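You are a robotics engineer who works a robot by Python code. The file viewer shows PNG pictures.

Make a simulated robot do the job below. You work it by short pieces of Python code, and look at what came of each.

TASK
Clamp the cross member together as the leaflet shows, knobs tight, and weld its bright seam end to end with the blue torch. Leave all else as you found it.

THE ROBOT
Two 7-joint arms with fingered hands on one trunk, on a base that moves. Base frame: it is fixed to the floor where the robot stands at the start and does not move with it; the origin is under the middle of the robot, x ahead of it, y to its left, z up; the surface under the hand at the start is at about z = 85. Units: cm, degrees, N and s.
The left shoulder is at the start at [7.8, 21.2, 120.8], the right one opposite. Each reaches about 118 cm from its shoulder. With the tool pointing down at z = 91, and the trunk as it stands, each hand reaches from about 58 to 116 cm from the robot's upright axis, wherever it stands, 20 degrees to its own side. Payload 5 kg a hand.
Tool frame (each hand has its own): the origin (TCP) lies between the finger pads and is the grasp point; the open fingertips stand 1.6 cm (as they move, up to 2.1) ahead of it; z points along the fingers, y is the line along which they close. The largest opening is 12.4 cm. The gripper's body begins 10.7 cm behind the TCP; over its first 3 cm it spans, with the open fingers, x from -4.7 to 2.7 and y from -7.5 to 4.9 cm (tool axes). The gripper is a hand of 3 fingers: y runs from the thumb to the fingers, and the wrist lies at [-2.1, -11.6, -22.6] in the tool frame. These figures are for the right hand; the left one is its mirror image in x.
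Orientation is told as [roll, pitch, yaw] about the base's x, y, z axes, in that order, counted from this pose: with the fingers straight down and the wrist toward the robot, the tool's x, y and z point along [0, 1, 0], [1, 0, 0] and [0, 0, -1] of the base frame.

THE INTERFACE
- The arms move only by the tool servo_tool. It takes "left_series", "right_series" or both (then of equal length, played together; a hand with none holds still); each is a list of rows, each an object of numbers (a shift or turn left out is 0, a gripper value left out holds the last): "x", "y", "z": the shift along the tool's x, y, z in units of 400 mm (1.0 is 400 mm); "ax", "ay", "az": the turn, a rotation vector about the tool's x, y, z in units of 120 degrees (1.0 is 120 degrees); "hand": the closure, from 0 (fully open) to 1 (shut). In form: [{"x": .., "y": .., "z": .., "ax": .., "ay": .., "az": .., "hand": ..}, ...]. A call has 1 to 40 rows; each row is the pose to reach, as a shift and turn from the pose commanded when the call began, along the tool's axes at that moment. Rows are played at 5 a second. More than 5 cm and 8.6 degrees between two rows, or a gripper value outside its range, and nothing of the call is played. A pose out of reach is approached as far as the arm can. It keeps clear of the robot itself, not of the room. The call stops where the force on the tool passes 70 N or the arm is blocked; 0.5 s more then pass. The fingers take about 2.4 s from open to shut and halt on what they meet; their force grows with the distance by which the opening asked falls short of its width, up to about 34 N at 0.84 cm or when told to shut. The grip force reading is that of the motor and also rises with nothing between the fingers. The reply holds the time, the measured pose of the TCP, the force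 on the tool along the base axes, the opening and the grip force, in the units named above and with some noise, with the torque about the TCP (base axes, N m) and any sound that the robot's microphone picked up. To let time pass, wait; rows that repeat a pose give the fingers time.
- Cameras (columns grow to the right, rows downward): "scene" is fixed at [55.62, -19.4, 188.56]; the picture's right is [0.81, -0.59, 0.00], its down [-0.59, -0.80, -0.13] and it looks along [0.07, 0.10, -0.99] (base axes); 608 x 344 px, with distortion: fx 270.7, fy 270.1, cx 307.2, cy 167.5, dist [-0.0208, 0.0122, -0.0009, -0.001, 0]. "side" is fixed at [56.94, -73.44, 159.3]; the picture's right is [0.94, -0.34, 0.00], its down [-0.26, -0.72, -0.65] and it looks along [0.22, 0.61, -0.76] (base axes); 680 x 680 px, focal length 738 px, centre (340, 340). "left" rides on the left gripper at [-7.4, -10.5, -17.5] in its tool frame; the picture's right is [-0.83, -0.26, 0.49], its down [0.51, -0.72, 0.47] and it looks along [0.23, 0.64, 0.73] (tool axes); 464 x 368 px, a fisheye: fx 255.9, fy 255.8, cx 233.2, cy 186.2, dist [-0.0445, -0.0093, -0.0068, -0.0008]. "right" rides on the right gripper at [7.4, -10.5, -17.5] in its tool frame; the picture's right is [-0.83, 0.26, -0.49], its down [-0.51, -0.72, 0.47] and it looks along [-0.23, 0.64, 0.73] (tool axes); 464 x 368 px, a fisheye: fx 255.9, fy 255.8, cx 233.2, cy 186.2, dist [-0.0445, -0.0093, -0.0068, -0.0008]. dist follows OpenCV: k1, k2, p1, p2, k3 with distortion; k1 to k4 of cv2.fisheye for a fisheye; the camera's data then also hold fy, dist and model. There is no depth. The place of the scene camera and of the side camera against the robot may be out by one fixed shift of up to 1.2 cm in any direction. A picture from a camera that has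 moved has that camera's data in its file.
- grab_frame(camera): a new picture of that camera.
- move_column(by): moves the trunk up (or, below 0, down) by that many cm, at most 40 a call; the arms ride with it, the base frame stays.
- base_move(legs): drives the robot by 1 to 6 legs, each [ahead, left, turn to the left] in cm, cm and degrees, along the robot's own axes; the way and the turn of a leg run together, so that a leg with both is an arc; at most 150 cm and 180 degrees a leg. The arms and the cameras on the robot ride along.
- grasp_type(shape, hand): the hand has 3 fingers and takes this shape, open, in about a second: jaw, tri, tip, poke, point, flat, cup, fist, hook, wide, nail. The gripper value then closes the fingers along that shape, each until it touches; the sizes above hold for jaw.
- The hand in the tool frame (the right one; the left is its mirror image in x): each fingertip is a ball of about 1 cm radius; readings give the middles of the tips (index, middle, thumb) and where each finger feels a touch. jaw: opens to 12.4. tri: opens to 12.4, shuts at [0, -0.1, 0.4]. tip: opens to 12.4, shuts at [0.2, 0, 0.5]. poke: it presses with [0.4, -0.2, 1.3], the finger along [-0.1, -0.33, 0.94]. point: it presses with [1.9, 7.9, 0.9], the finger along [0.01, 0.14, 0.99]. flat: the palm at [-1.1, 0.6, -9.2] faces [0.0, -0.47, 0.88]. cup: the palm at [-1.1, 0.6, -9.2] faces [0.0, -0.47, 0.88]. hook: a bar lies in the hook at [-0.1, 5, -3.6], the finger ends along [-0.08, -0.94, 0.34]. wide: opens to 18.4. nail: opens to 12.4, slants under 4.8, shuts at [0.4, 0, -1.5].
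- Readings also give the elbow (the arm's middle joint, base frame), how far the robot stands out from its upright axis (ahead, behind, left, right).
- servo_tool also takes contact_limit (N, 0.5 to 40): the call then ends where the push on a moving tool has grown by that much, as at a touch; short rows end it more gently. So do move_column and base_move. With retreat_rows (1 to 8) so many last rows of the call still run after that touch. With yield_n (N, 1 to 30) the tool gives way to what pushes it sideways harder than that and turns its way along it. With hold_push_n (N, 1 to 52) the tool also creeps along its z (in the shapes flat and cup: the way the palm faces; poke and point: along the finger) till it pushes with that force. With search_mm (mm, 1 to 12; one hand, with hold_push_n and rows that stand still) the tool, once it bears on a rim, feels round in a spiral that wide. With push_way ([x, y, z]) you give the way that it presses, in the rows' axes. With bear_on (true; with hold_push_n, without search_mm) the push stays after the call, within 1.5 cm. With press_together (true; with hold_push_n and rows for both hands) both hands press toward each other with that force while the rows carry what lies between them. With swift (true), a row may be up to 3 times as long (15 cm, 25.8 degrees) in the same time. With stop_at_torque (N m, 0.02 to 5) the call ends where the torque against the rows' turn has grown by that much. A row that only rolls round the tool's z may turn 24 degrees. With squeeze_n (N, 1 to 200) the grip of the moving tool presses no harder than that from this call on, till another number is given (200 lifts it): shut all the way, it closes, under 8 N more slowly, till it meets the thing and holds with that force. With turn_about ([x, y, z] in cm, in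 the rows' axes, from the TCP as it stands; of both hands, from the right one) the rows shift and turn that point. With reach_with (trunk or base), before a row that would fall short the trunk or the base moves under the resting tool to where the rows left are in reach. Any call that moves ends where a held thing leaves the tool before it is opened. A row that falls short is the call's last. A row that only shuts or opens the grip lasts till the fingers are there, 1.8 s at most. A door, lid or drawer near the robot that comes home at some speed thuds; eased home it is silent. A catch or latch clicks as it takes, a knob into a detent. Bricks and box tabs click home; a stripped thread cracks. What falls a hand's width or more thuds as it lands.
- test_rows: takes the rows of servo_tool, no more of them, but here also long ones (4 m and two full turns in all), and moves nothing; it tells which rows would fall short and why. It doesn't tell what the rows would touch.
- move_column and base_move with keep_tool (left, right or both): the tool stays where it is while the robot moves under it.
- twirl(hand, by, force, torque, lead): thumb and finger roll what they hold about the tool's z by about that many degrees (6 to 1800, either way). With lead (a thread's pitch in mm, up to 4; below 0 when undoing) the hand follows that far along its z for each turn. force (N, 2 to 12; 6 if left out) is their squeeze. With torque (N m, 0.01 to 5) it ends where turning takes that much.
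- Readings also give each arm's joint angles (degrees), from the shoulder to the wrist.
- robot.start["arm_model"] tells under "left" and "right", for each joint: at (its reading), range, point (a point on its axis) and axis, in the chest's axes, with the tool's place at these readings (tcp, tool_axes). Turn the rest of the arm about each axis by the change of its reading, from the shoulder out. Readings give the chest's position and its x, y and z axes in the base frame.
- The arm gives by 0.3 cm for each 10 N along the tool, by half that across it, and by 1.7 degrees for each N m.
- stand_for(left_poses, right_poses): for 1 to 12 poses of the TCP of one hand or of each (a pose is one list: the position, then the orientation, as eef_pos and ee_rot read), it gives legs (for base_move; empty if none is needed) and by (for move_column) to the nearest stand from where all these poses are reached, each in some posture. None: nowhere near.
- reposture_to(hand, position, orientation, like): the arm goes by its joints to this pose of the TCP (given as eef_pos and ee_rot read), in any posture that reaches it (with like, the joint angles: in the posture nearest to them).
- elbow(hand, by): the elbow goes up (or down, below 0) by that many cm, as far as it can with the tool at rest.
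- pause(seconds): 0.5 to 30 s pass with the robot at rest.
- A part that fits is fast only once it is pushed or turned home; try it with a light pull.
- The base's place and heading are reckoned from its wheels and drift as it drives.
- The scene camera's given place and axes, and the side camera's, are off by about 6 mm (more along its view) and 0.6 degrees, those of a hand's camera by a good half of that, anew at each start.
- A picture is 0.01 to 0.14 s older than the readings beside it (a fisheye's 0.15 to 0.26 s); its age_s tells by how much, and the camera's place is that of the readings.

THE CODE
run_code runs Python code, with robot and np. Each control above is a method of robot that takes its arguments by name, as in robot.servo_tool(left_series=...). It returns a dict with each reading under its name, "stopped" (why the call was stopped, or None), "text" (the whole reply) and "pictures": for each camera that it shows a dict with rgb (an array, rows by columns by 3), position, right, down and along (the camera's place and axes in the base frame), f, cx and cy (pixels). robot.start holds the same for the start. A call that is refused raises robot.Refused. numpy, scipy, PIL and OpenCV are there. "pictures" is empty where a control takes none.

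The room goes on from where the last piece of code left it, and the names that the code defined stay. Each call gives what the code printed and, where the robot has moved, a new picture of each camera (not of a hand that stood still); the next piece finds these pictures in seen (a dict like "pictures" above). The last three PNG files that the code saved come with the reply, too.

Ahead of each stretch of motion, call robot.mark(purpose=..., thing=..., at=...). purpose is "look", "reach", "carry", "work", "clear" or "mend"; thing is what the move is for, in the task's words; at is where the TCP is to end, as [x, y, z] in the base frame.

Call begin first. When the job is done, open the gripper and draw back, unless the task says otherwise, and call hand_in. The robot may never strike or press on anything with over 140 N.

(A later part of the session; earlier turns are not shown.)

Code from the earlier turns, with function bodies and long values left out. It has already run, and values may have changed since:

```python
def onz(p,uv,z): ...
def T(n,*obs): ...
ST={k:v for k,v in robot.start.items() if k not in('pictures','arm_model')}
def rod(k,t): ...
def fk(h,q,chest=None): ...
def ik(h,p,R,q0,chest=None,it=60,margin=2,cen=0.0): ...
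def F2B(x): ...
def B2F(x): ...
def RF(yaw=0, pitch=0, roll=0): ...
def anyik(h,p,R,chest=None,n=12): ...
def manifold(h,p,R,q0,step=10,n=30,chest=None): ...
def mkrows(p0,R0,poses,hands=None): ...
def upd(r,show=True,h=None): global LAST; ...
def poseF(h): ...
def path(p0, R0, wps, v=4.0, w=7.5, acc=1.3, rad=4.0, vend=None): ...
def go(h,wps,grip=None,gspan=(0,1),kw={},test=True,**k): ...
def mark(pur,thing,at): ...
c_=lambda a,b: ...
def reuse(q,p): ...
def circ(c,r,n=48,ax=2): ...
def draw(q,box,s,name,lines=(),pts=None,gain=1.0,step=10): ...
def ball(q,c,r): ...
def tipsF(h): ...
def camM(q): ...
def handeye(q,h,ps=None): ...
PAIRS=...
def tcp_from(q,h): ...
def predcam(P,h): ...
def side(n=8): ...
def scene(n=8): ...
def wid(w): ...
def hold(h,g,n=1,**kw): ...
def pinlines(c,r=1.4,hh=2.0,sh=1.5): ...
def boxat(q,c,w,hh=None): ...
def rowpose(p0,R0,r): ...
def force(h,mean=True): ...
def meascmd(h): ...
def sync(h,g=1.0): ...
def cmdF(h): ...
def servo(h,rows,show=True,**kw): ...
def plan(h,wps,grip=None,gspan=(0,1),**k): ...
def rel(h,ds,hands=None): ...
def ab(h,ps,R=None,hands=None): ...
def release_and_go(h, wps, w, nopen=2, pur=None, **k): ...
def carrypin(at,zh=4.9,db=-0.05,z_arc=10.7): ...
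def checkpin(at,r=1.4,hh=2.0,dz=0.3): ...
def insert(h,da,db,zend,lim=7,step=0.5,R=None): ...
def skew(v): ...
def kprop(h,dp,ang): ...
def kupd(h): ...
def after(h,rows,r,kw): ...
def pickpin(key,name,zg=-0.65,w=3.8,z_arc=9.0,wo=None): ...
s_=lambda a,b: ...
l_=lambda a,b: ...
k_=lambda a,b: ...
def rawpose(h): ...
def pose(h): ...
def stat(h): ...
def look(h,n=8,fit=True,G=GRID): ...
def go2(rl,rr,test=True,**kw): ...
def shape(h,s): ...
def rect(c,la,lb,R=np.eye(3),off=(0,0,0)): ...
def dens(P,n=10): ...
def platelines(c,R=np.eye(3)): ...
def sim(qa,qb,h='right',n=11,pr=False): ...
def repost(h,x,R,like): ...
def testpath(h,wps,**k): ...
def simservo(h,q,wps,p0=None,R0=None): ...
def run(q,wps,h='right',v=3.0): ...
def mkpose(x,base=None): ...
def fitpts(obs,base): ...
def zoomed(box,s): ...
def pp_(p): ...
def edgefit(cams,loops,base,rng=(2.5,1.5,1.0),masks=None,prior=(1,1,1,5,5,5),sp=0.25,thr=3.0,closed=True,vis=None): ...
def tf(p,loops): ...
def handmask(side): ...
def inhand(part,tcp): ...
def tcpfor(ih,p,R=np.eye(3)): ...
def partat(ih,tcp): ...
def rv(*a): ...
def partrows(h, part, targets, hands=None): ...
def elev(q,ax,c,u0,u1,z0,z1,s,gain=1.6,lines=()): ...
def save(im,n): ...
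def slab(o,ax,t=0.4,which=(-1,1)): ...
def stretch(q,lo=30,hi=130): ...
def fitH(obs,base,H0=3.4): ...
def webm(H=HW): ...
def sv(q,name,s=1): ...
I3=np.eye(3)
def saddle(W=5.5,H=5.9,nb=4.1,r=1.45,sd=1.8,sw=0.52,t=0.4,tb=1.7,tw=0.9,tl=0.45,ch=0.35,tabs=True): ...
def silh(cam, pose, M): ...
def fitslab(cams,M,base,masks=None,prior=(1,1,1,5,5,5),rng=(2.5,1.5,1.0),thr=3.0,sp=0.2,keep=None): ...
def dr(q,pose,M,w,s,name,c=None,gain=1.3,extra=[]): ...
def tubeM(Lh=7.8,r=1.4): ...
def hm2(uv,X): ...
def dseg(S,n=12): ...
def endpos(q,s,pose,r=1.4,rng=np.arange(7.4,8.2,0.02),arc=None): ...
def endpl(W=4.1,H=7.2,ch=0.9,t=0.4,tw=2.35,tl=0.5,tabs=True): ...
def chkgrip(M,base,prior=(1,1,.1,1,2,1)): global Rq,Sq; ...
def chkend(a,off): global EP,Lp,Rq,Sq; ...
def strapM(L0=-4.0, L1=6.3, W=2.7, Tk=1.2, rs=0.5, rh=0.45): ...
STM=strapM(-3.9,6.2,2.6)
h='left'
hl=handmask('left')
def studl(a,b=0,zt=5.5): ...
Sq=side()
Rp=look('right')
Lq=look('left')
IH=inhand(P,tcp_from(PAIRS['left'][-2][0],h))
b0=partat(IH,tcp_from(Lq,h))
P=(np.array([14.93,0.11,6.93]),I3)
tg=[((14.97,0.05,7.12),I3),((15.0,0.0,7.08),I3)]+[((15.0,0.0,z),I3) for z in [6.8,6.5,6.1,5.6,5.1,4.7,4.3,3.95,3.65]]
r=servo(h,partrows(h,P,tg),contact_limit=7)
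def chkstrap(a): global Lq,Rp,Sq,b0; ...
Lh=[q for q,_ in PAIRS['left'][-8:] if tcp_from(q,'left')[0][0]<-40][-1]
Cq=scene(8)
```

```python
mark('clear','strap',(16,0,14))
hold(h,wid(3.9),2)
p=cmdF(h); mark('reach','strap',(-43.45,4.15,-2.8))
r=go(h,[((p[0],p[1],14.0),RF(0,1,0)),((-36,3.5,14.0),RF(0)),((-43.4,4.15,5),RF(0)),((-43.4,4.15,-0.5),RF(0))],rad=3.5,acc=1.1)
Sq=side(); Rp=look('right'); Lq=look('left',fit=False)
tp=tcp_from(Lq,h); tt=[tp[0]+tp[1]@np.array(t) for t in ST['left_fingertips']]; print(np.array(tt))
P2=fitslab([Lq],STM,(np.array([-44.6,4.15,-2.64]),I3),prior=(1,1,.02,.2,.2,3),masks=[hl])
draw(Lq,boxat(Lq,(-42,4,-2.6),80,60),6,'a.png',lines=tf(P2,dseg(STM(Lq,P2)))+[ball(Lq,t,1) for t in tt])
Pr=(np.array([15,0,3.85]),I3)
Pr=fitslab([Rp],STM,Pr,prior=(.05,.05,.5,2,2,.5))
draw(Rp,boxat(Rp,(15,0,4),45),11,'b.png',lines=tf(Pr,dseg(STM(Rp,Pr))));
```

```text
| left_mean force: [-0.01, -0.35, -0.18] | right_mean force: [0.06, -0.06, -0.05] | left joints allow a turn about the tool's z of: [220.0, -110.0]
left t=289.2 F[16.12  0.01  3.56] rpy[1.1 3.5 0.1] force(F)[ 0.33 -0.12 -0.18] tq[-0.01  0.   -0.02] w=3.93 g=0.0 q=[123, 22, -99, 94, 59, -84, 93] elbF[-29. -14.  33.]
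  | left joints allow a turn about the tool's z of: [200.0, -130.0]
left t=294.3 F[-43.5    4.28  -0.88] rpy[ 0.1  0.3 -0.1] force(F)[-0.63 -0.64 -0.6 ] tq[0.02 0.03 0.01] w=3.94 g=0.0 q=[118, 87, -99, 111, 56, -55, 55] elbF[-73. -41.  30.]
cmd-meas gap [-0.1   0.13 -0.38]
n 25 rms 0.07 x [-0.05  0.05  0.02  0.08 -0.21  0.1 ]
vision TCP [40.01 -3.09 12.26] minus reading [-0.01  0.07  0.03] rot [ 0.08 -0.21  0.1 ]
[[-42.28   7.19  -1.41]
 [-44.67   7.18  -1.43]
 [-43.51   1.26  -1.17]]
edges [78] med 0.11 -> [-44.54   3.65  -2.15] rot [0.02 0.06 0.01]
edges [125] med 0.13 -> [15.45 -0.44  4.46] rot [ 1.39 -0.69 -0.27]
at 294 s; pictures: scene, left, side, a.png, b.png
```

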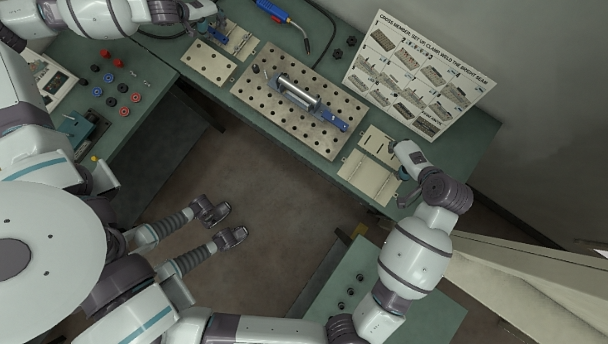

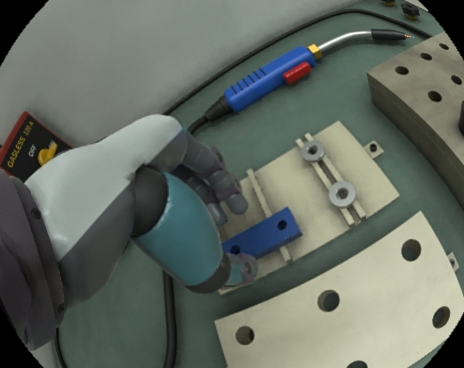

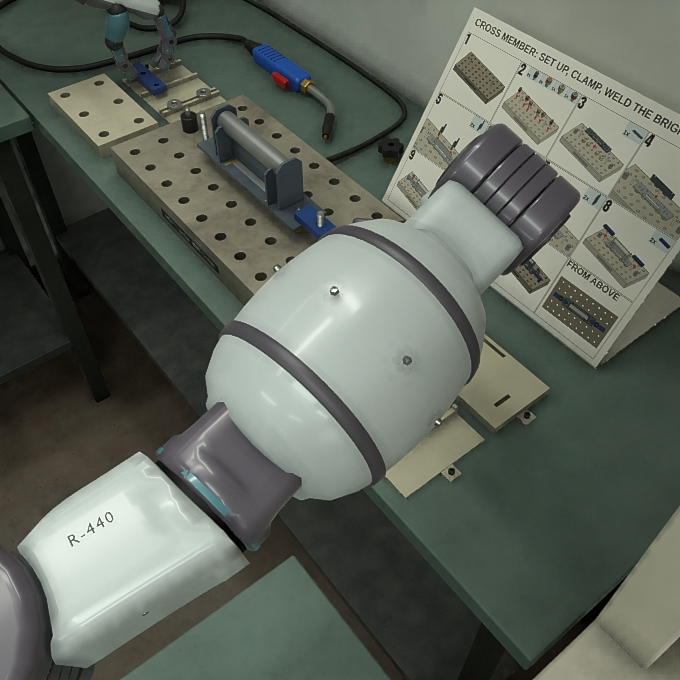

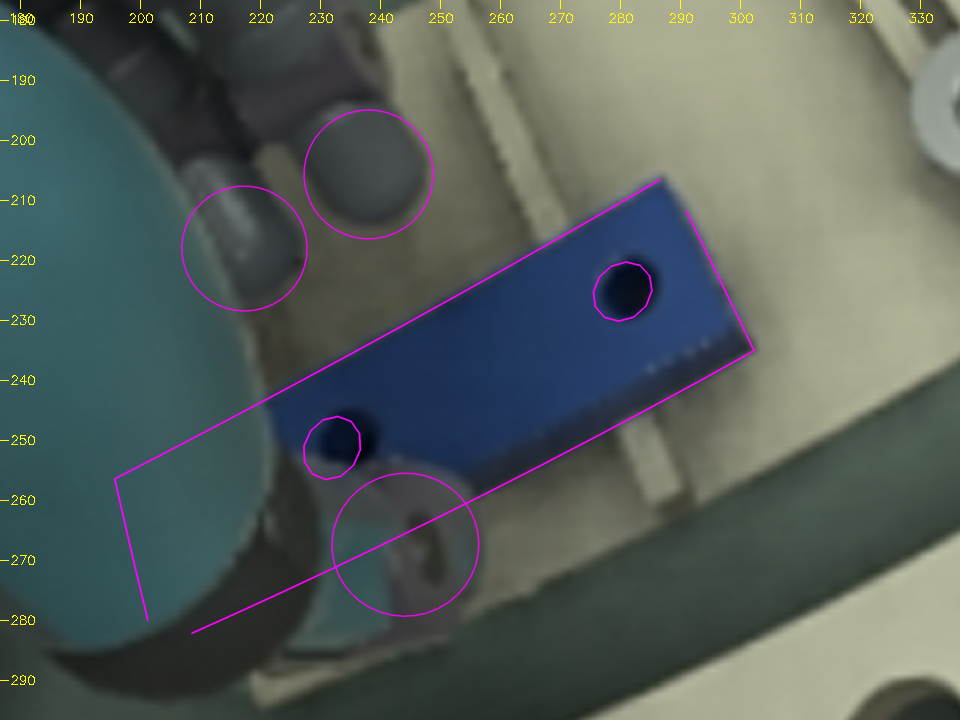

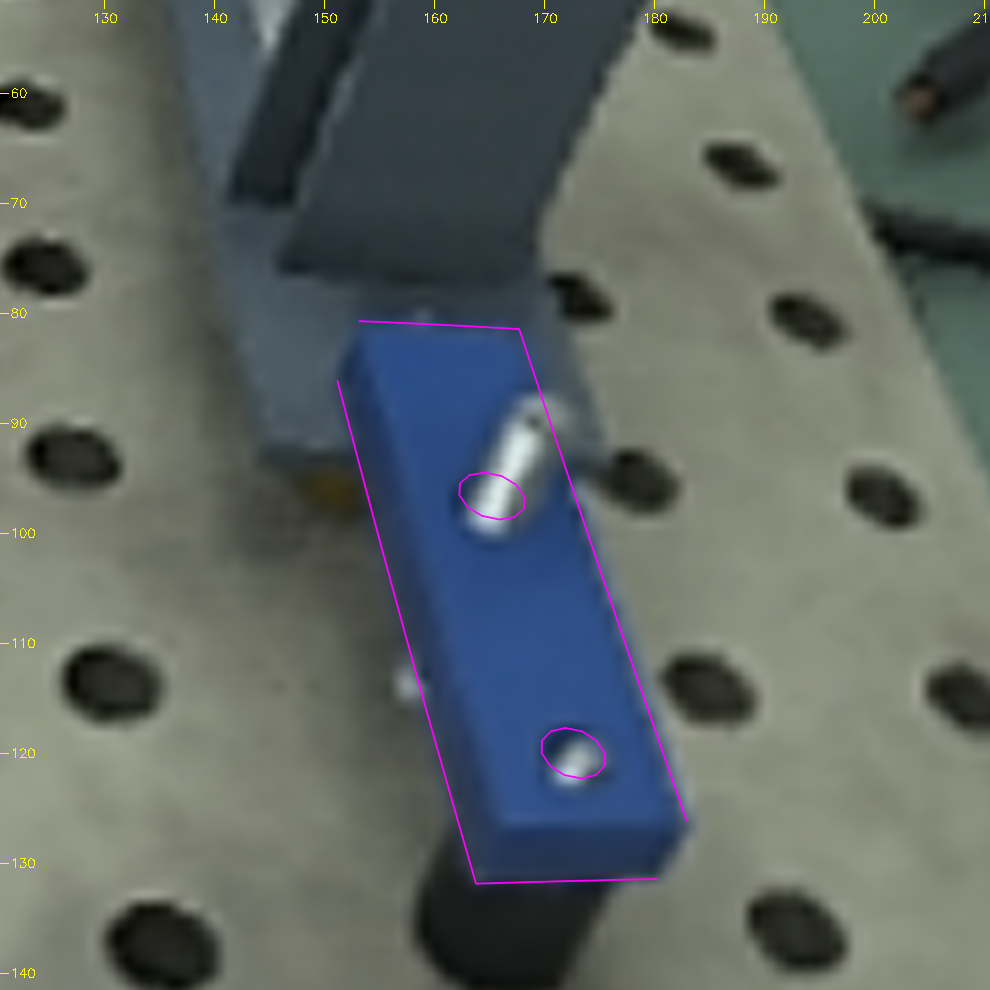

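```python
A=onz(Lq,(234.3,249.4),-2.64); B=onz(Lq,(281.0,224.6),-2.64); print(A,B,tp[0])
Lf=look('left'); A2=onz(Lf,(234.3,249.4),-2.64); B2=onz(Lf,(281.0,224.6),-2.64); print(A2,B2)
tp=tcp_from(Lf,h)
d=np.array([A2[0]+1.2-tp[0][0],(A2[1]+B2[1])/2-tp[0][1],-2.85-tp[0][2]]); print(d)
assert abs(d[0])<0.5 and abs(d[1])<0.6 and -2.6<d[2]<-1.6
ds=[(d[0]*.7,d[1]*.7,d[2]*.3),(d[0],d[1],d[2]*.6),(d[0],d[1],d[2]*.85),d]
r=servo(h,rel(h,ds,[wid(3.5)]*4),contact_limit=5); print(r['stopped'])
if not r['stopped']:
    r=servo(h,[{'hand':wid(2.6)},{'hand':1.0},{'hand':1.0}],squeeze_n=18)
    print(ST['left_fingertips'],ST['left_touch'])
```

```text
[-44.46   3.95  -2.64] [-39.55   3.91  -2.64] [-43.5    4.28  -0.88]
n 5 rms 0.04 x [ 0.01 -0.01  0.27  0.05 -0.11 -0.01]
vision TCP [-43.45   4.29  -0.62] minus reading [0.05 0.01 0.26] rot [ 0.05 -0.11 -0.01]
[-44.52   4.09  -2.64] [-39.54   4.05  -2.64]
[ 0.13 -0.21 -2.23]
  | left joints allow a turn about the tool's z of: [200.0, -130.0]
left t=295.8 F[-43.39   3.99  -3.09] rpy[ 0.1  0.3 -0.1] force(F)[ 0.1  -0.03  0.9 ] tq[0. 0. 0.] w=3.59 g=0.0 q=[116, 86, -100, 111, 54, -53, 57] elbF[-72. -41.  30.]
None
  | left_mean force: [0.52, -0.24, 0.0] | left_touch: [[-1.17, 1.63, 0.42], [1.15, 1.49, 0.45], [0.02, -1.31, 0.32]] | right_mean force: [-0.08, -0.1, 0.09] | left joints allow a turn about the tool's z of: [200.0, -130.0]
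left t=297.0 F[-43.33   4.05  -2.98] rpy[ 0.   0.2 -0.1] force(F)[0.39 0.42 0.  ] tq[ 0.01  0.03 -0.01] w=2.62 g=18.1 q=[116, 86, -100, 111, 54, -53, 57] elbF[-72. -41.  30.]
[[-1.22, 2.22, 0.52], [1.23, 2.19, 0.53], [0.0, -2.06, 0.35]] [[-1.17, 1.63, 0.42], [1.15, 1.49, 0.45], [0.02, -1.31, 0.32]]
at 297 s; pictures: scene, left, side
```

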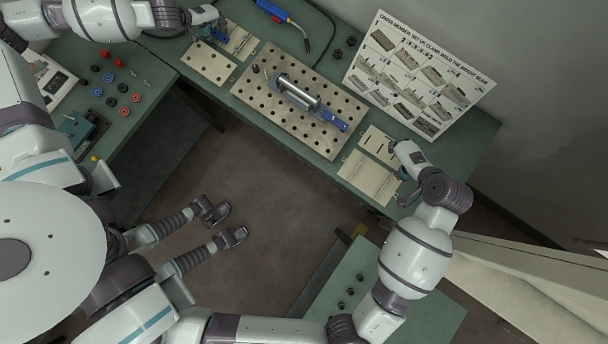

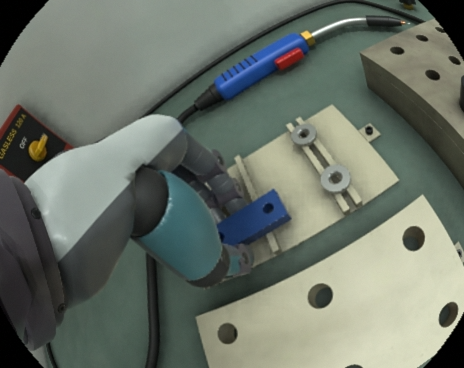

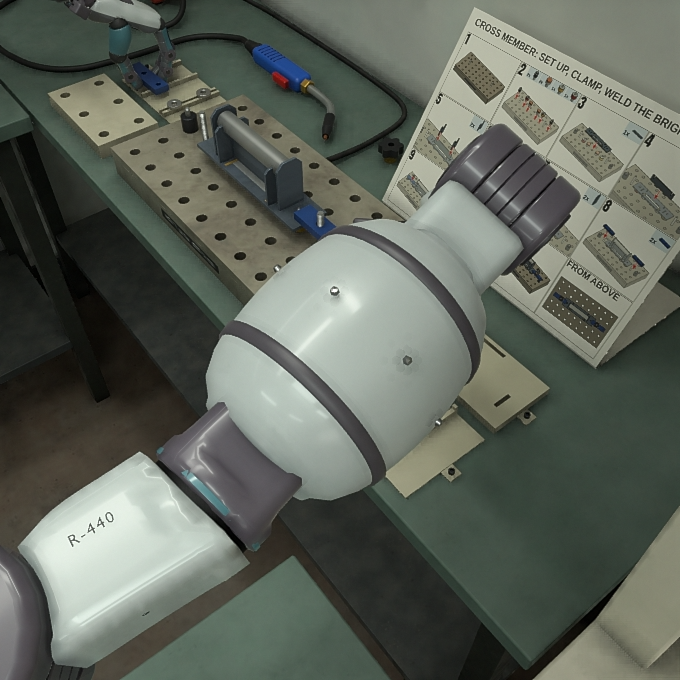

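```python
p=cmdF(h); mark('carry','strap',(-16.1,0,3.5))
wps=[((p[0],p[1],1.5),RF(0)),((-41,3.8,8.5),RF(-25)),((-30,2,9.5),RF(-100)),((-17.0,0,9.3),RF(-176)),((-16.15,0,7.7),RF(-180))]
rows=plan(h,wps,rad=3.0,acc=1.0,w=8.0); print(len(rows))
r=go(h,wps,rad=3.0,acc=1.0,w=8.0); print(r['stopped'])
Sq=side(); Rp=look('right'); Lq=look('left')
b0=partat(IH,tcp_from(Lq,h)); print(pp_(b0),b0[0]+b0[1]@[5,0,0])
draw(Lq,boxat(Lq,(-17,0,5),70,55),7,'a.png',lines=tf(b0,dseg(STM(Lq,b0)))+studl(-15,0,5.7))
draw(Sq,boxat(Sq,(-16,0,5),45),11,'c.png',lines=tf(b0,dseg(STM(Sq,b0)))+studl(-15,0,5.7),gain=1.3);
Cq=scene(8); draw(Cq,boxat(Cq,(-16,0,5),30),15,'b.png',lines=tf(b0,dseg(STM(Cq,b0))));
```

```text
28
  | left_touch: [[-1.18, 1.44, 0.39], [1.19, 1.45, 0.53], [-0.01, -1.31, 0.27]] | left joints allow a turn about the tool's z of: [50.0, -280.0]
left t=303.1 F[-16.12   0.02   7.77] rpy[   0.3    0.1 -179.9] force(F)[ 0.5   0.57 -2.5 ] tq[0.01 0.01 0.01] w=2.6 g=17.9 q=[123, 44, -96, 80, 123, -108, -122] elbF[-47. -18.  32.]
None
n 26 rms 0.07 x [-0.05  0.08 -0.02  0.07 -0.19  0.12]
vision TCP [40.   -3.05 12.2 ] minus reading [-0.01  0.09 -0.02] rot [ 0.07 -0.19  0.12]
n 13 rms 0.07 x [ 0.18 -0.04  0.    0.08  0.24  0.02]
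vision TCP [-16.01   0.01   7.72] minus reading [ 0.11 -0.01 -0.05] rot [0.08 0.24 0.02]
[-14.94   0.1    8.18] rot [  1.25   5.54 179.83] [-19.94   0.11   8.25]
at 303 s; pictures: scene, left, side, a.png, c.png, b.png
```

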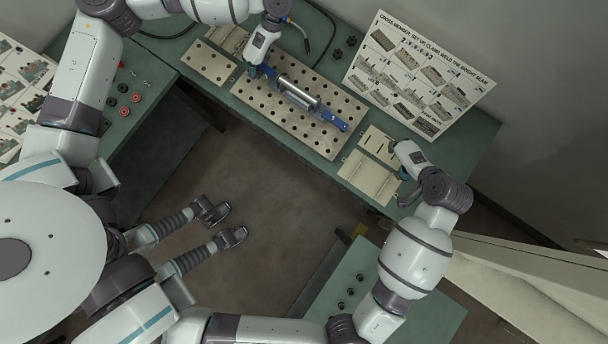

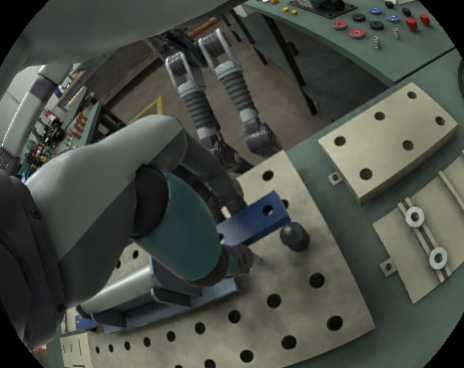

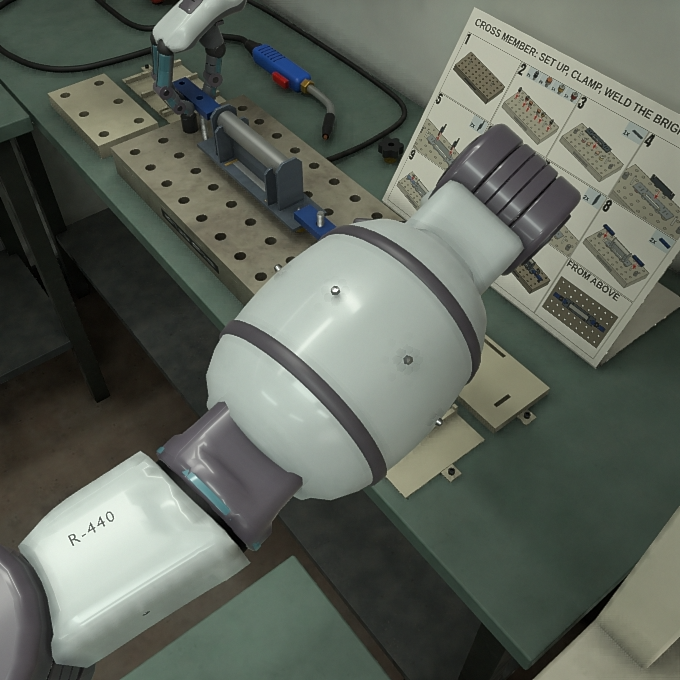

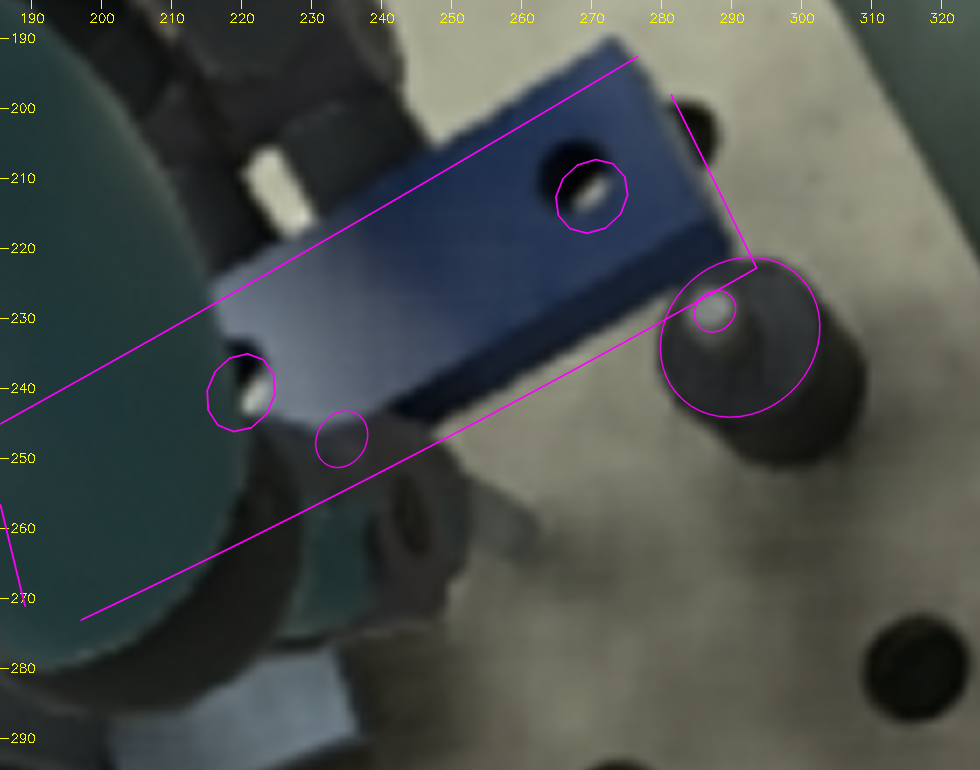

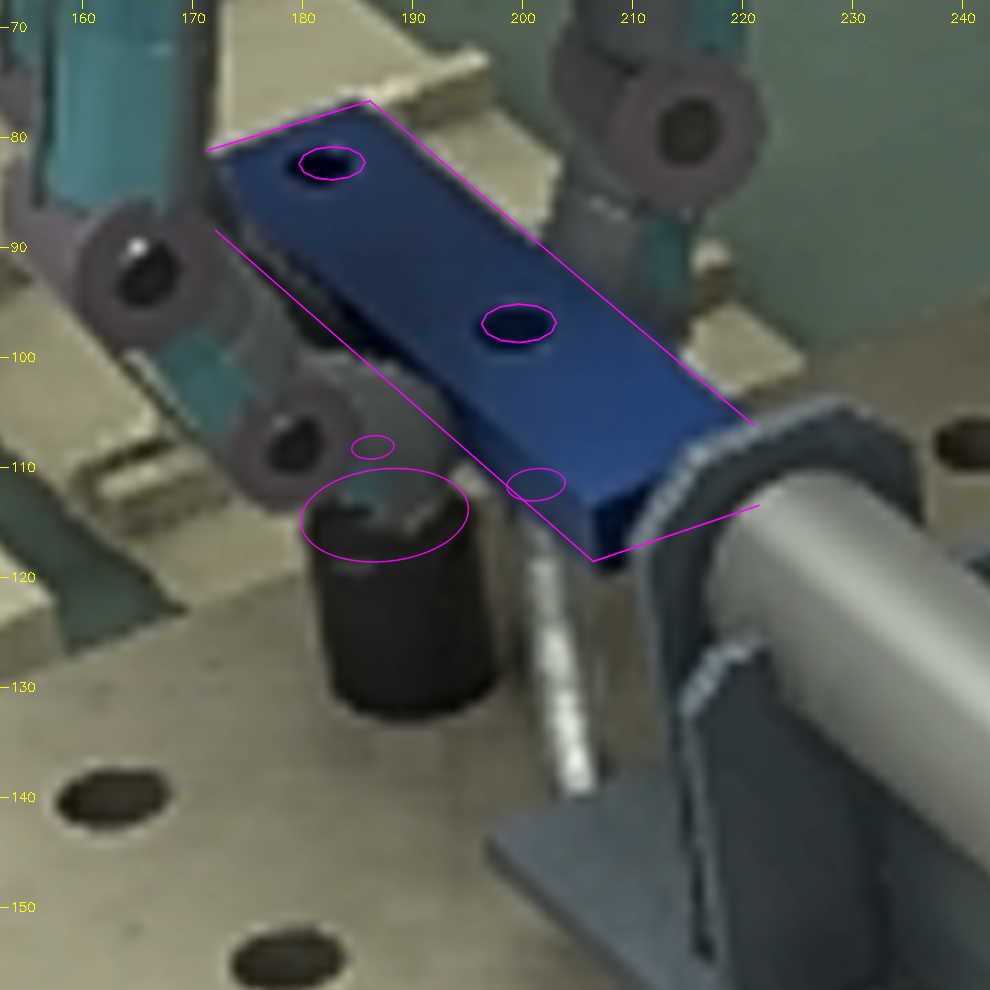

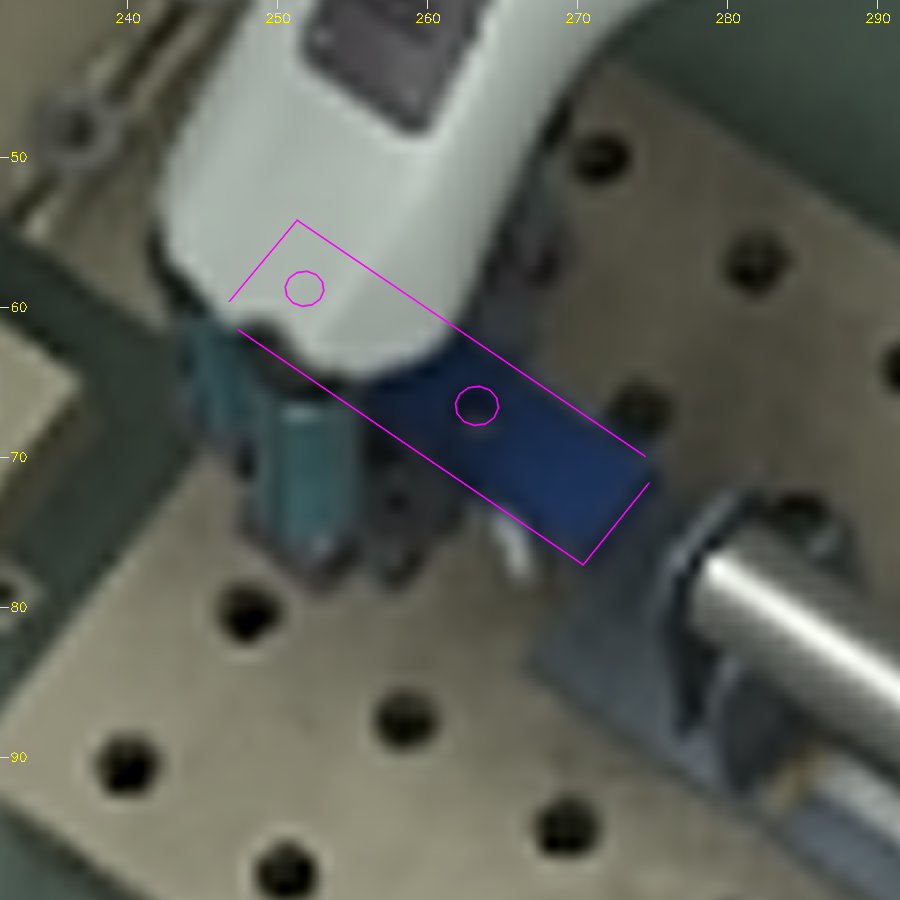

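```python
Hh=T('heel',(Lq,(267.7,210.0)),(Sq,(181.8,82.6)))
Hs=T('stud hole',(Lq,(219.2,238.8)),(Sq,(199.2,97.3)))
P=fitslab([Lq,Sq],STM,(Hs,RF(0).T@RF(0)@rv(0,0,180)@rv(2,-1,1)),prior=(.3,.3,.3,2,2,2),masks=[lambda uv,X:hl(uv,X)&(X[:,0]>2.3)|((X[:,1]>1)&(X[:,0]>0.3)),lambda uv,X:(X[:,0]>-3)&((X[:,1]<1)|(X[:,0]<-1))],rng=(1.5,1.0))
print(P[0]+P[1]@[5,0,0],'normal',P[1][:,2])
draw(Lq,boxat(Lq,(-17,0,5),70,55),7,'a.png',lines=tf(P,dseg(STM(Lq,P))))
draw(Sq,boxat(Sq,(-16,0,5),45),11,'b.png',lines=tf(P,dseg(STM(Sq,P))),gain=1.3)
qo=[q for q,_ in PAIRS['right'] if abs(tcp_from(q,'right')[0][0]+8.2)<.2][-1]
draw(qo,boxat(qo,(-17,0,3),36),13,'c.png',lines=studl(-15,0,5.7));
```

```text
heel [-19.85  -0.12   8.34] [array([-0. ,  0.4]), array([-0.2, -0.1])]
stud hole [-14.91  -0.05   8.19] [array([-0.1,  0.5]), array([-0.3, -0. ])]
edges [52, 90] med 0.23 -> [-14.8   -0.08   8.28] rot [  -1.5     1.15 -178.93]
[-19.8   -0.17   8.37] normal [ 0.02 -0.01  1.  ]
at 303 s; pictures: a.png, b.png, c.png
```

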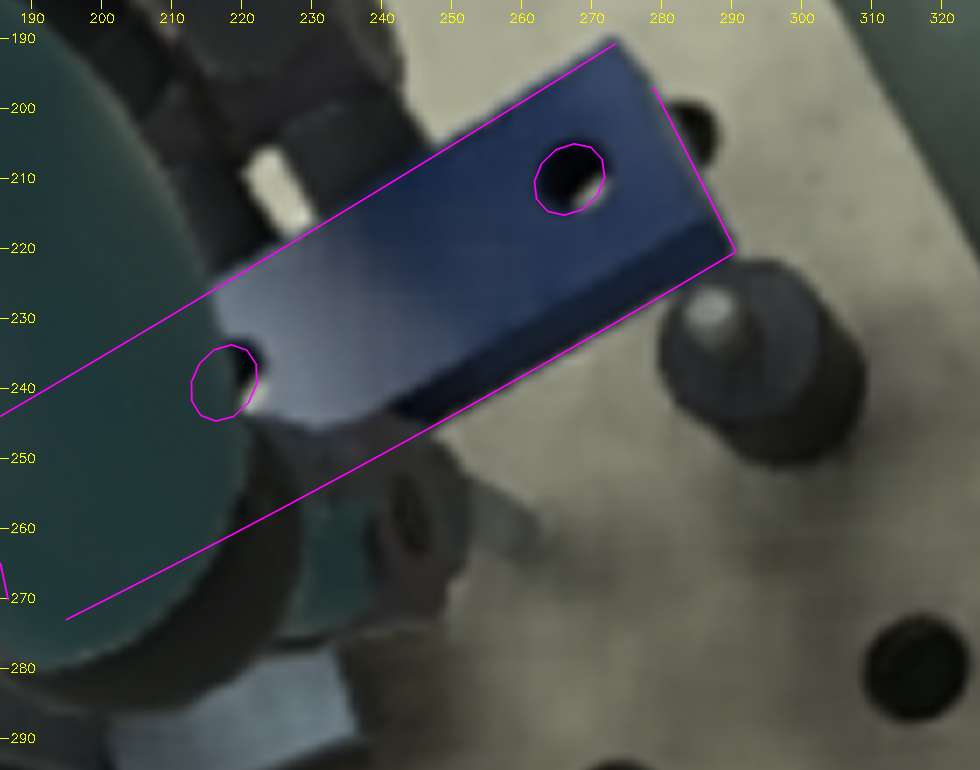

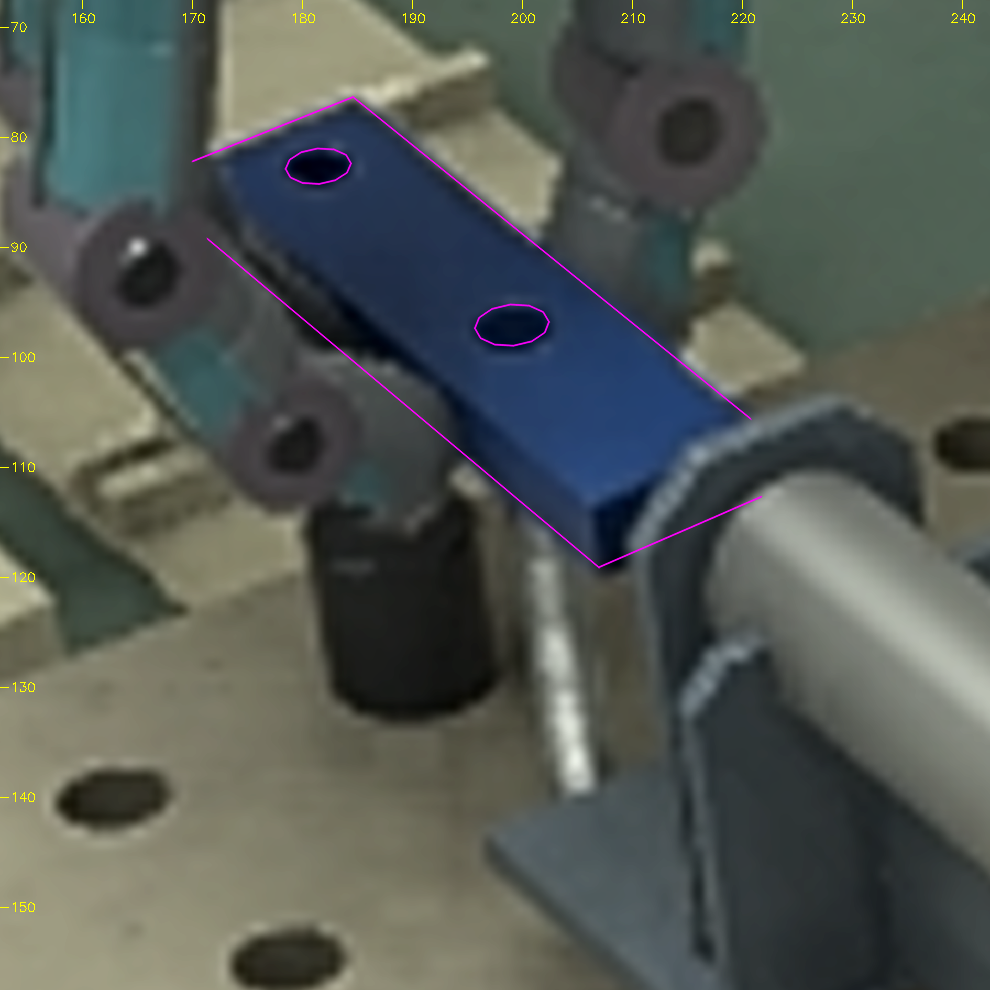

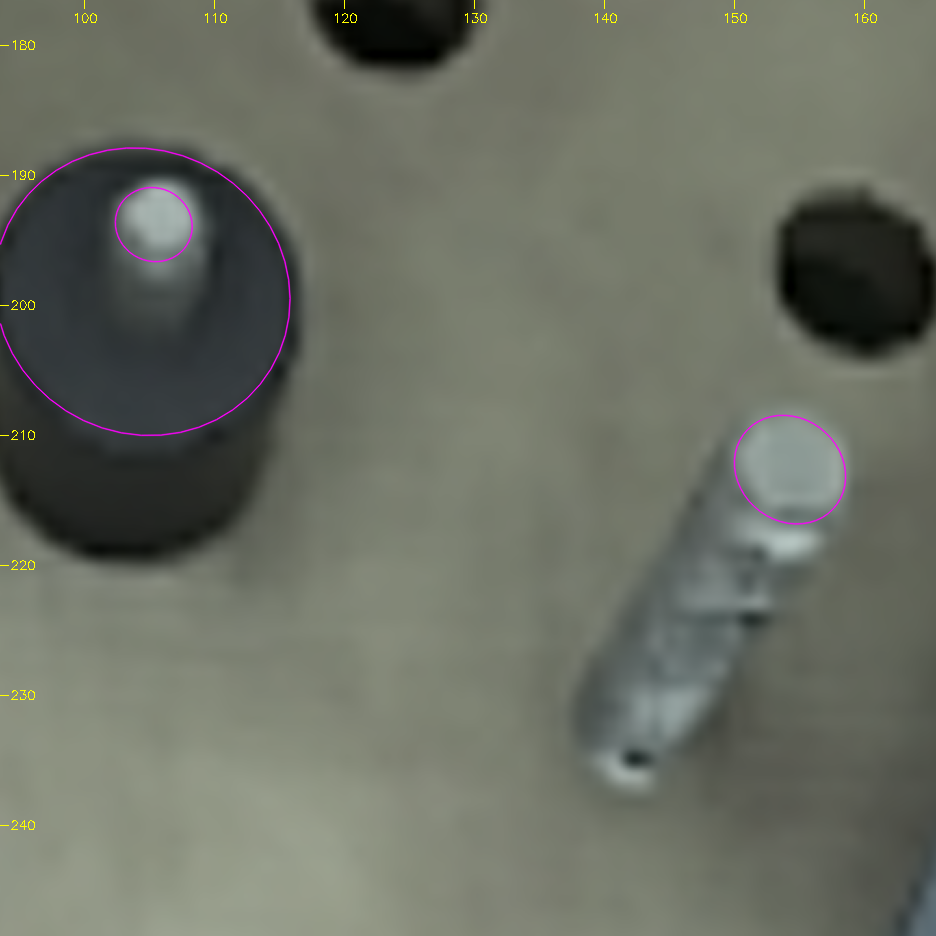

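```python
R180=rv(0,0,180)
P=(np.array([-14.85,-0.07,8.26]),rv(0.8,1.2,0.8)@R180); IH=inhand(P,tcp_from(Lq,h))
zs=[7.8,7.3,6.95,6.6,6.1,5.6,5.1,4.7,4.3,3.95,3.7]
r=servo(h,partrows(h,P,[((-15.0,0.0,z),R180) for z in zs]),contact_limit=7); print(r['stopped'],ST['left_touch'])
chkstrap(-16)
```

```text
| left_touch: [[-1.25, 1.6, 0.32], [1.17, 1.49, 0.44], [0.07, -1.25, 0.3]] | left joints allow a turn about the tool's z of: [50.0, -280.0]
left t=305.6 F[-16.18   0.08   3.34] rpy[   1.3   -0.6 -180.7] force(F)[-1.32 -0.83  1.8 ] tq[0.01 0.04 0.01] w=2.57 g=18.0 q=[120, 44, -96, 79, 122, -106, -126] elbF[-47. -18.  30.]
None [[-1.25, 1.6, 0.32], [1.17, 1.49, 0.44], [0.07, -1.25, 0.3]]
n 26 rms 0.07 x [-0.05  0.08 -0.    0.11 -0.19  0.14]
vision TCP [39.98 -3.07 12.26] minus reading [-0.02  0.11  0.01] rot [ 0.11 -0.19  0.14]
n 12 rms 0.06 x [ 0.02  0.09 -0.03  0.05  0.04  0.01]
vision TCP [-16.18   0.19   3.29] minus reading [ 0.01  0.1  -0.05] rot [0.05 0.04 0.01]
[-15.03   0.1    3.85] rot [  0.    -0.1  179.99] [-20.03   0.1    3.85]
at 306 s; pictures: scene, left, side, a.png, b.png, c.png
```

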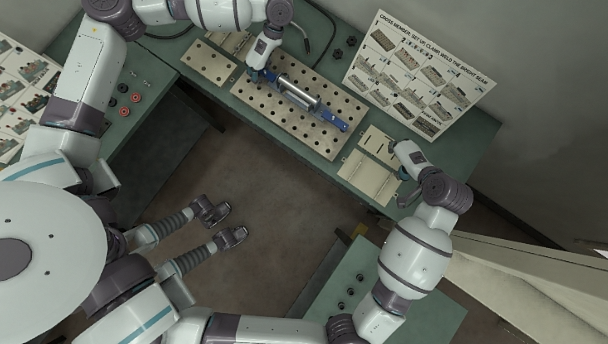

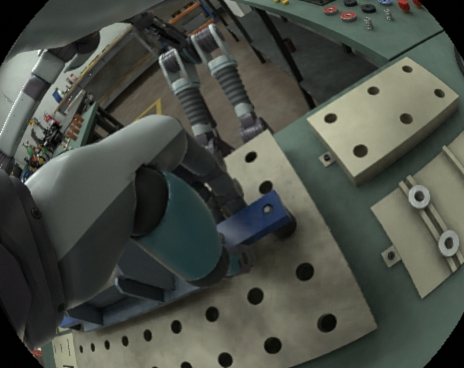

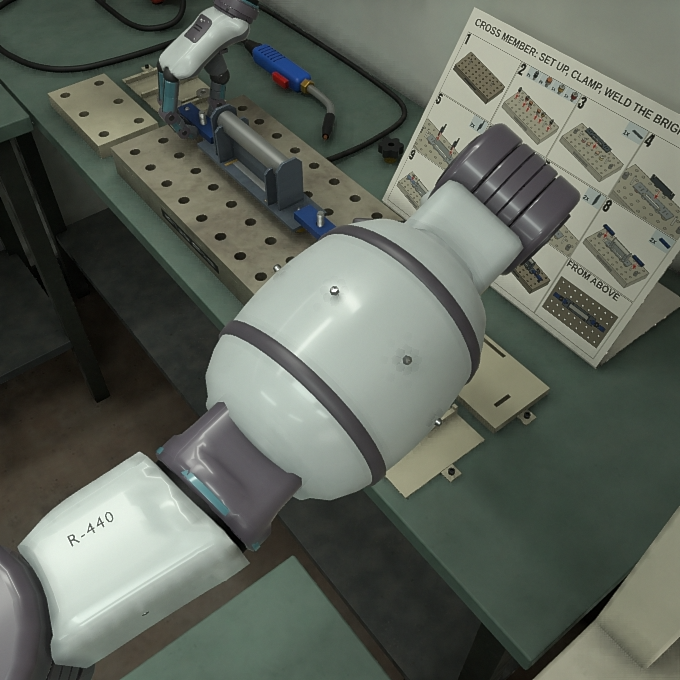

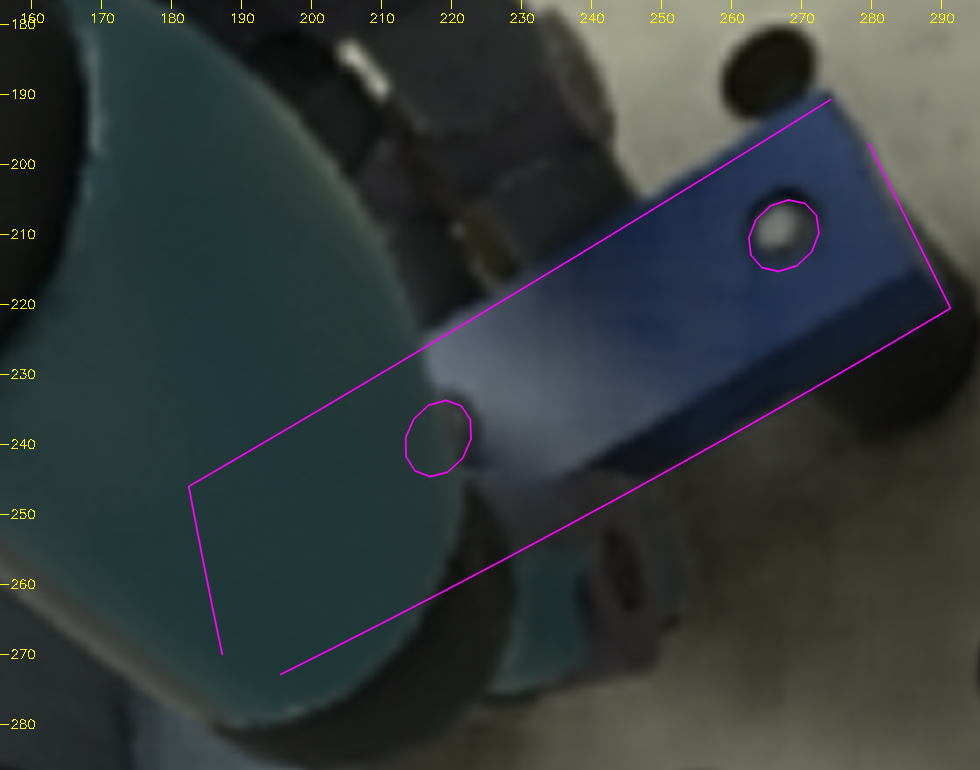

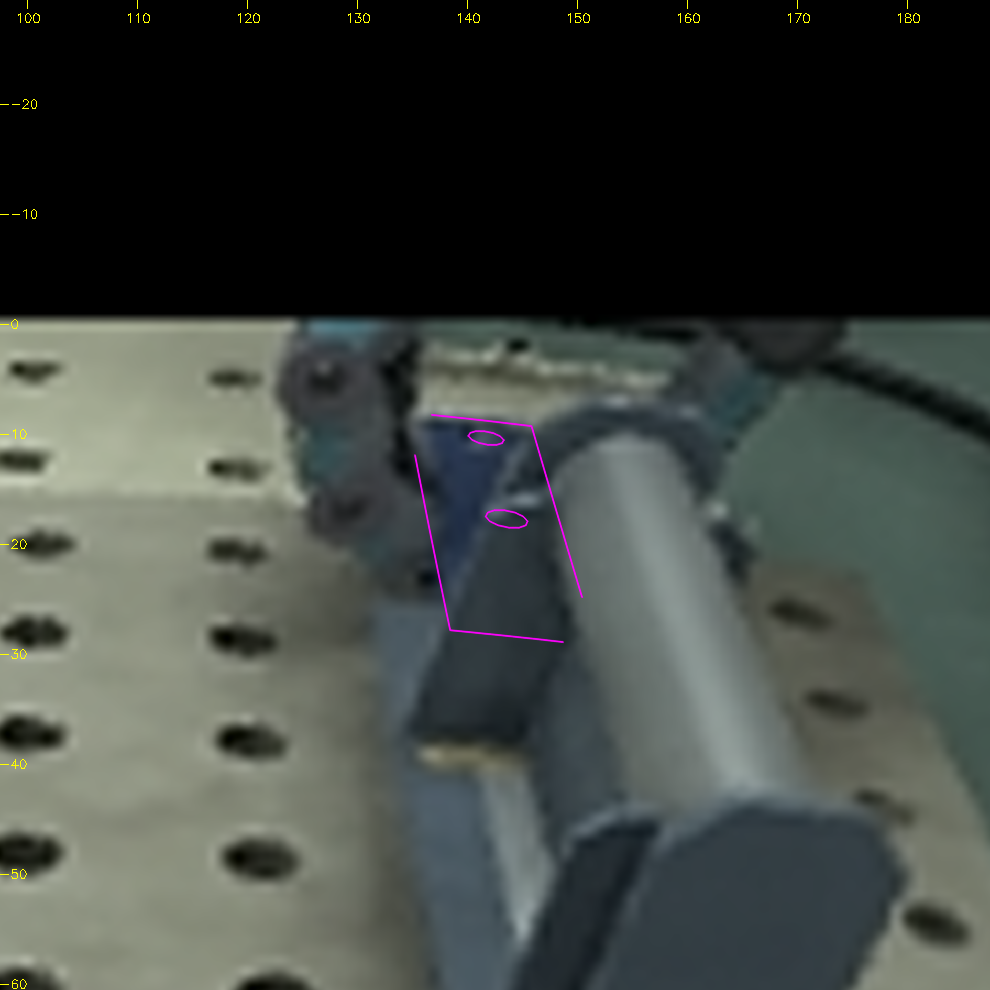

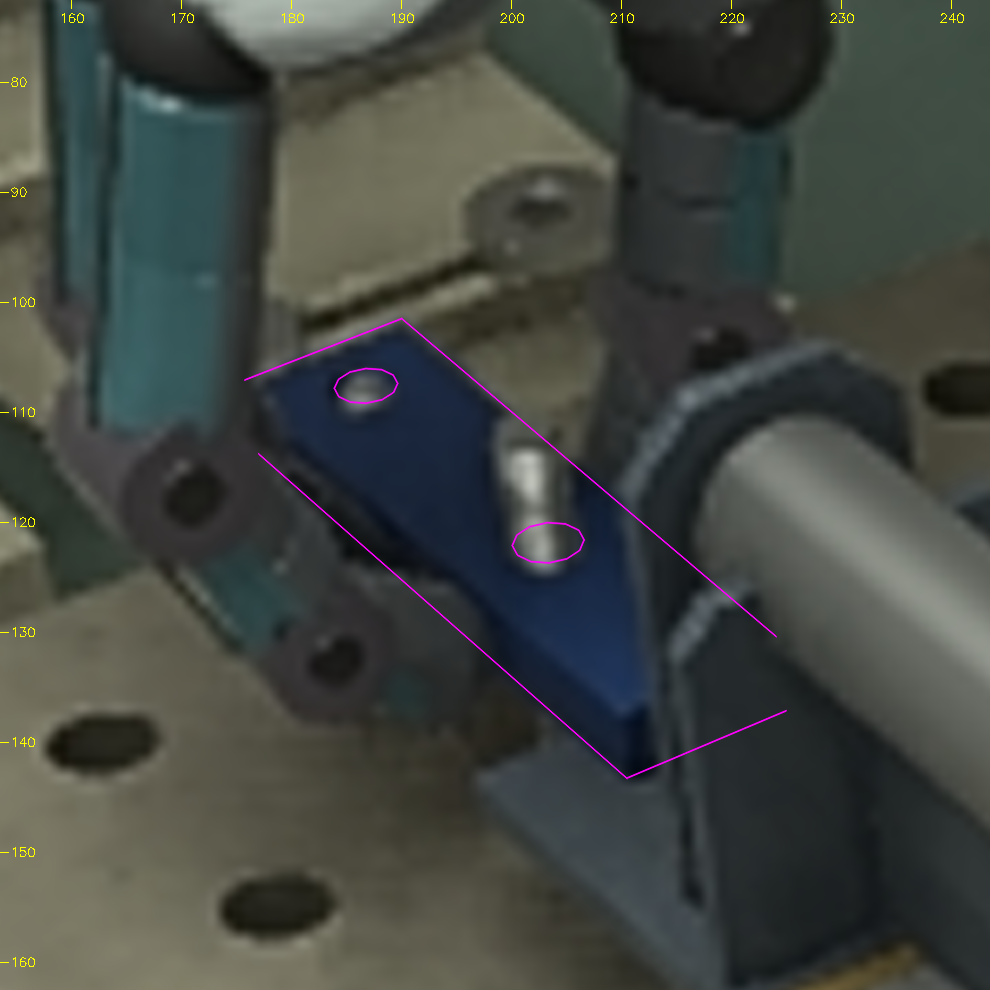

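```python
mark('clear','strap',(-16,0,8))
hold(h,wid(3.8),2)
p=cmdF(h); mark('reach','washer',(-33.2,4.08,-3.1))
wps=[((p[0],p[1],8.0),RF(-179)),((-31,3.6,6.5),RF(-105)),((-33.2,4.08,2.5),RF(-90)),((-33.2,4.08,-1.0),RF(-90))]
r=go(h,wps,rad=3.0,acc=1.0,w=8.0,grip=wid(3.6))
Sq=side(); Lq=look('left')
tp=tcp_from(Lq,h); tt=[tp[0]+tp[1]@np.array(t) for t in ST['left_fingertips']]; print(np.array(tt))
WL=[circ((-33.5,b,-3.47),r_) for b in (4.08,10.1) for r_ in (1.27,0.62)]
draw(Lq,boxat(Lq,(-33.5,5,-3.4),70,55),7,'a.png',lines=WL+[ball(Lq,t,0.9) for t in tt])
draw(Sq,boxat(Sq,(-33.5,5,-2),45),11,'b.png',lines=WL+[ball(Sq,t,0.9) for t in tt],gain=1.3);
```

```text
| left_mean force: [-0.29, -0.04, -0.29] | right_mean force: [0.03, 0.29, 0.07] | left joints allow a turn about the tool's z of: [50.0, -280.0]
left t=307.4 F[-16.19   0.07   3.36] rpy[   1.3   -0.6 -180.7] force(F)[-0.05 -0.29 -0.29] tq[ 0.01  0.01 -0.01] w=3.93 g=0.1 q=[120, 44, -96, 79, 122, -106, -126] elbF[-47. -18.  30.]
  | left joints allow a turn about the tool's z of: [130.0, -210.0]
left t=311.2 F[-33.21   4.02  -1.01] rpy[  0.2   0.1 -90. ] force(F)[ 0.36 -0.85  0.3 ] tq[-0.02 -0.03  0.  ] w=3.78 g=0.1 q=[116, 73, -97, 89, 123, -62, -68] elbF[-67. -32.  30.]
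n 7 rms 0.04 x [-0.12  0.23 -0.07 -0.16 -0.13  0.01]
vision TCP [-33.29   4.2   -1.08] minus reading [-0.09  0.18 -0.07] rot [-0.16 -0.13  0.01]
[[-30.5    2.99  -1.54]
 [-30.47   5.33  -1.46]
 [-36.13   4.2   -1.5 ]]
at 311 s; pictures: scene, left, side, a.png, b.png
```

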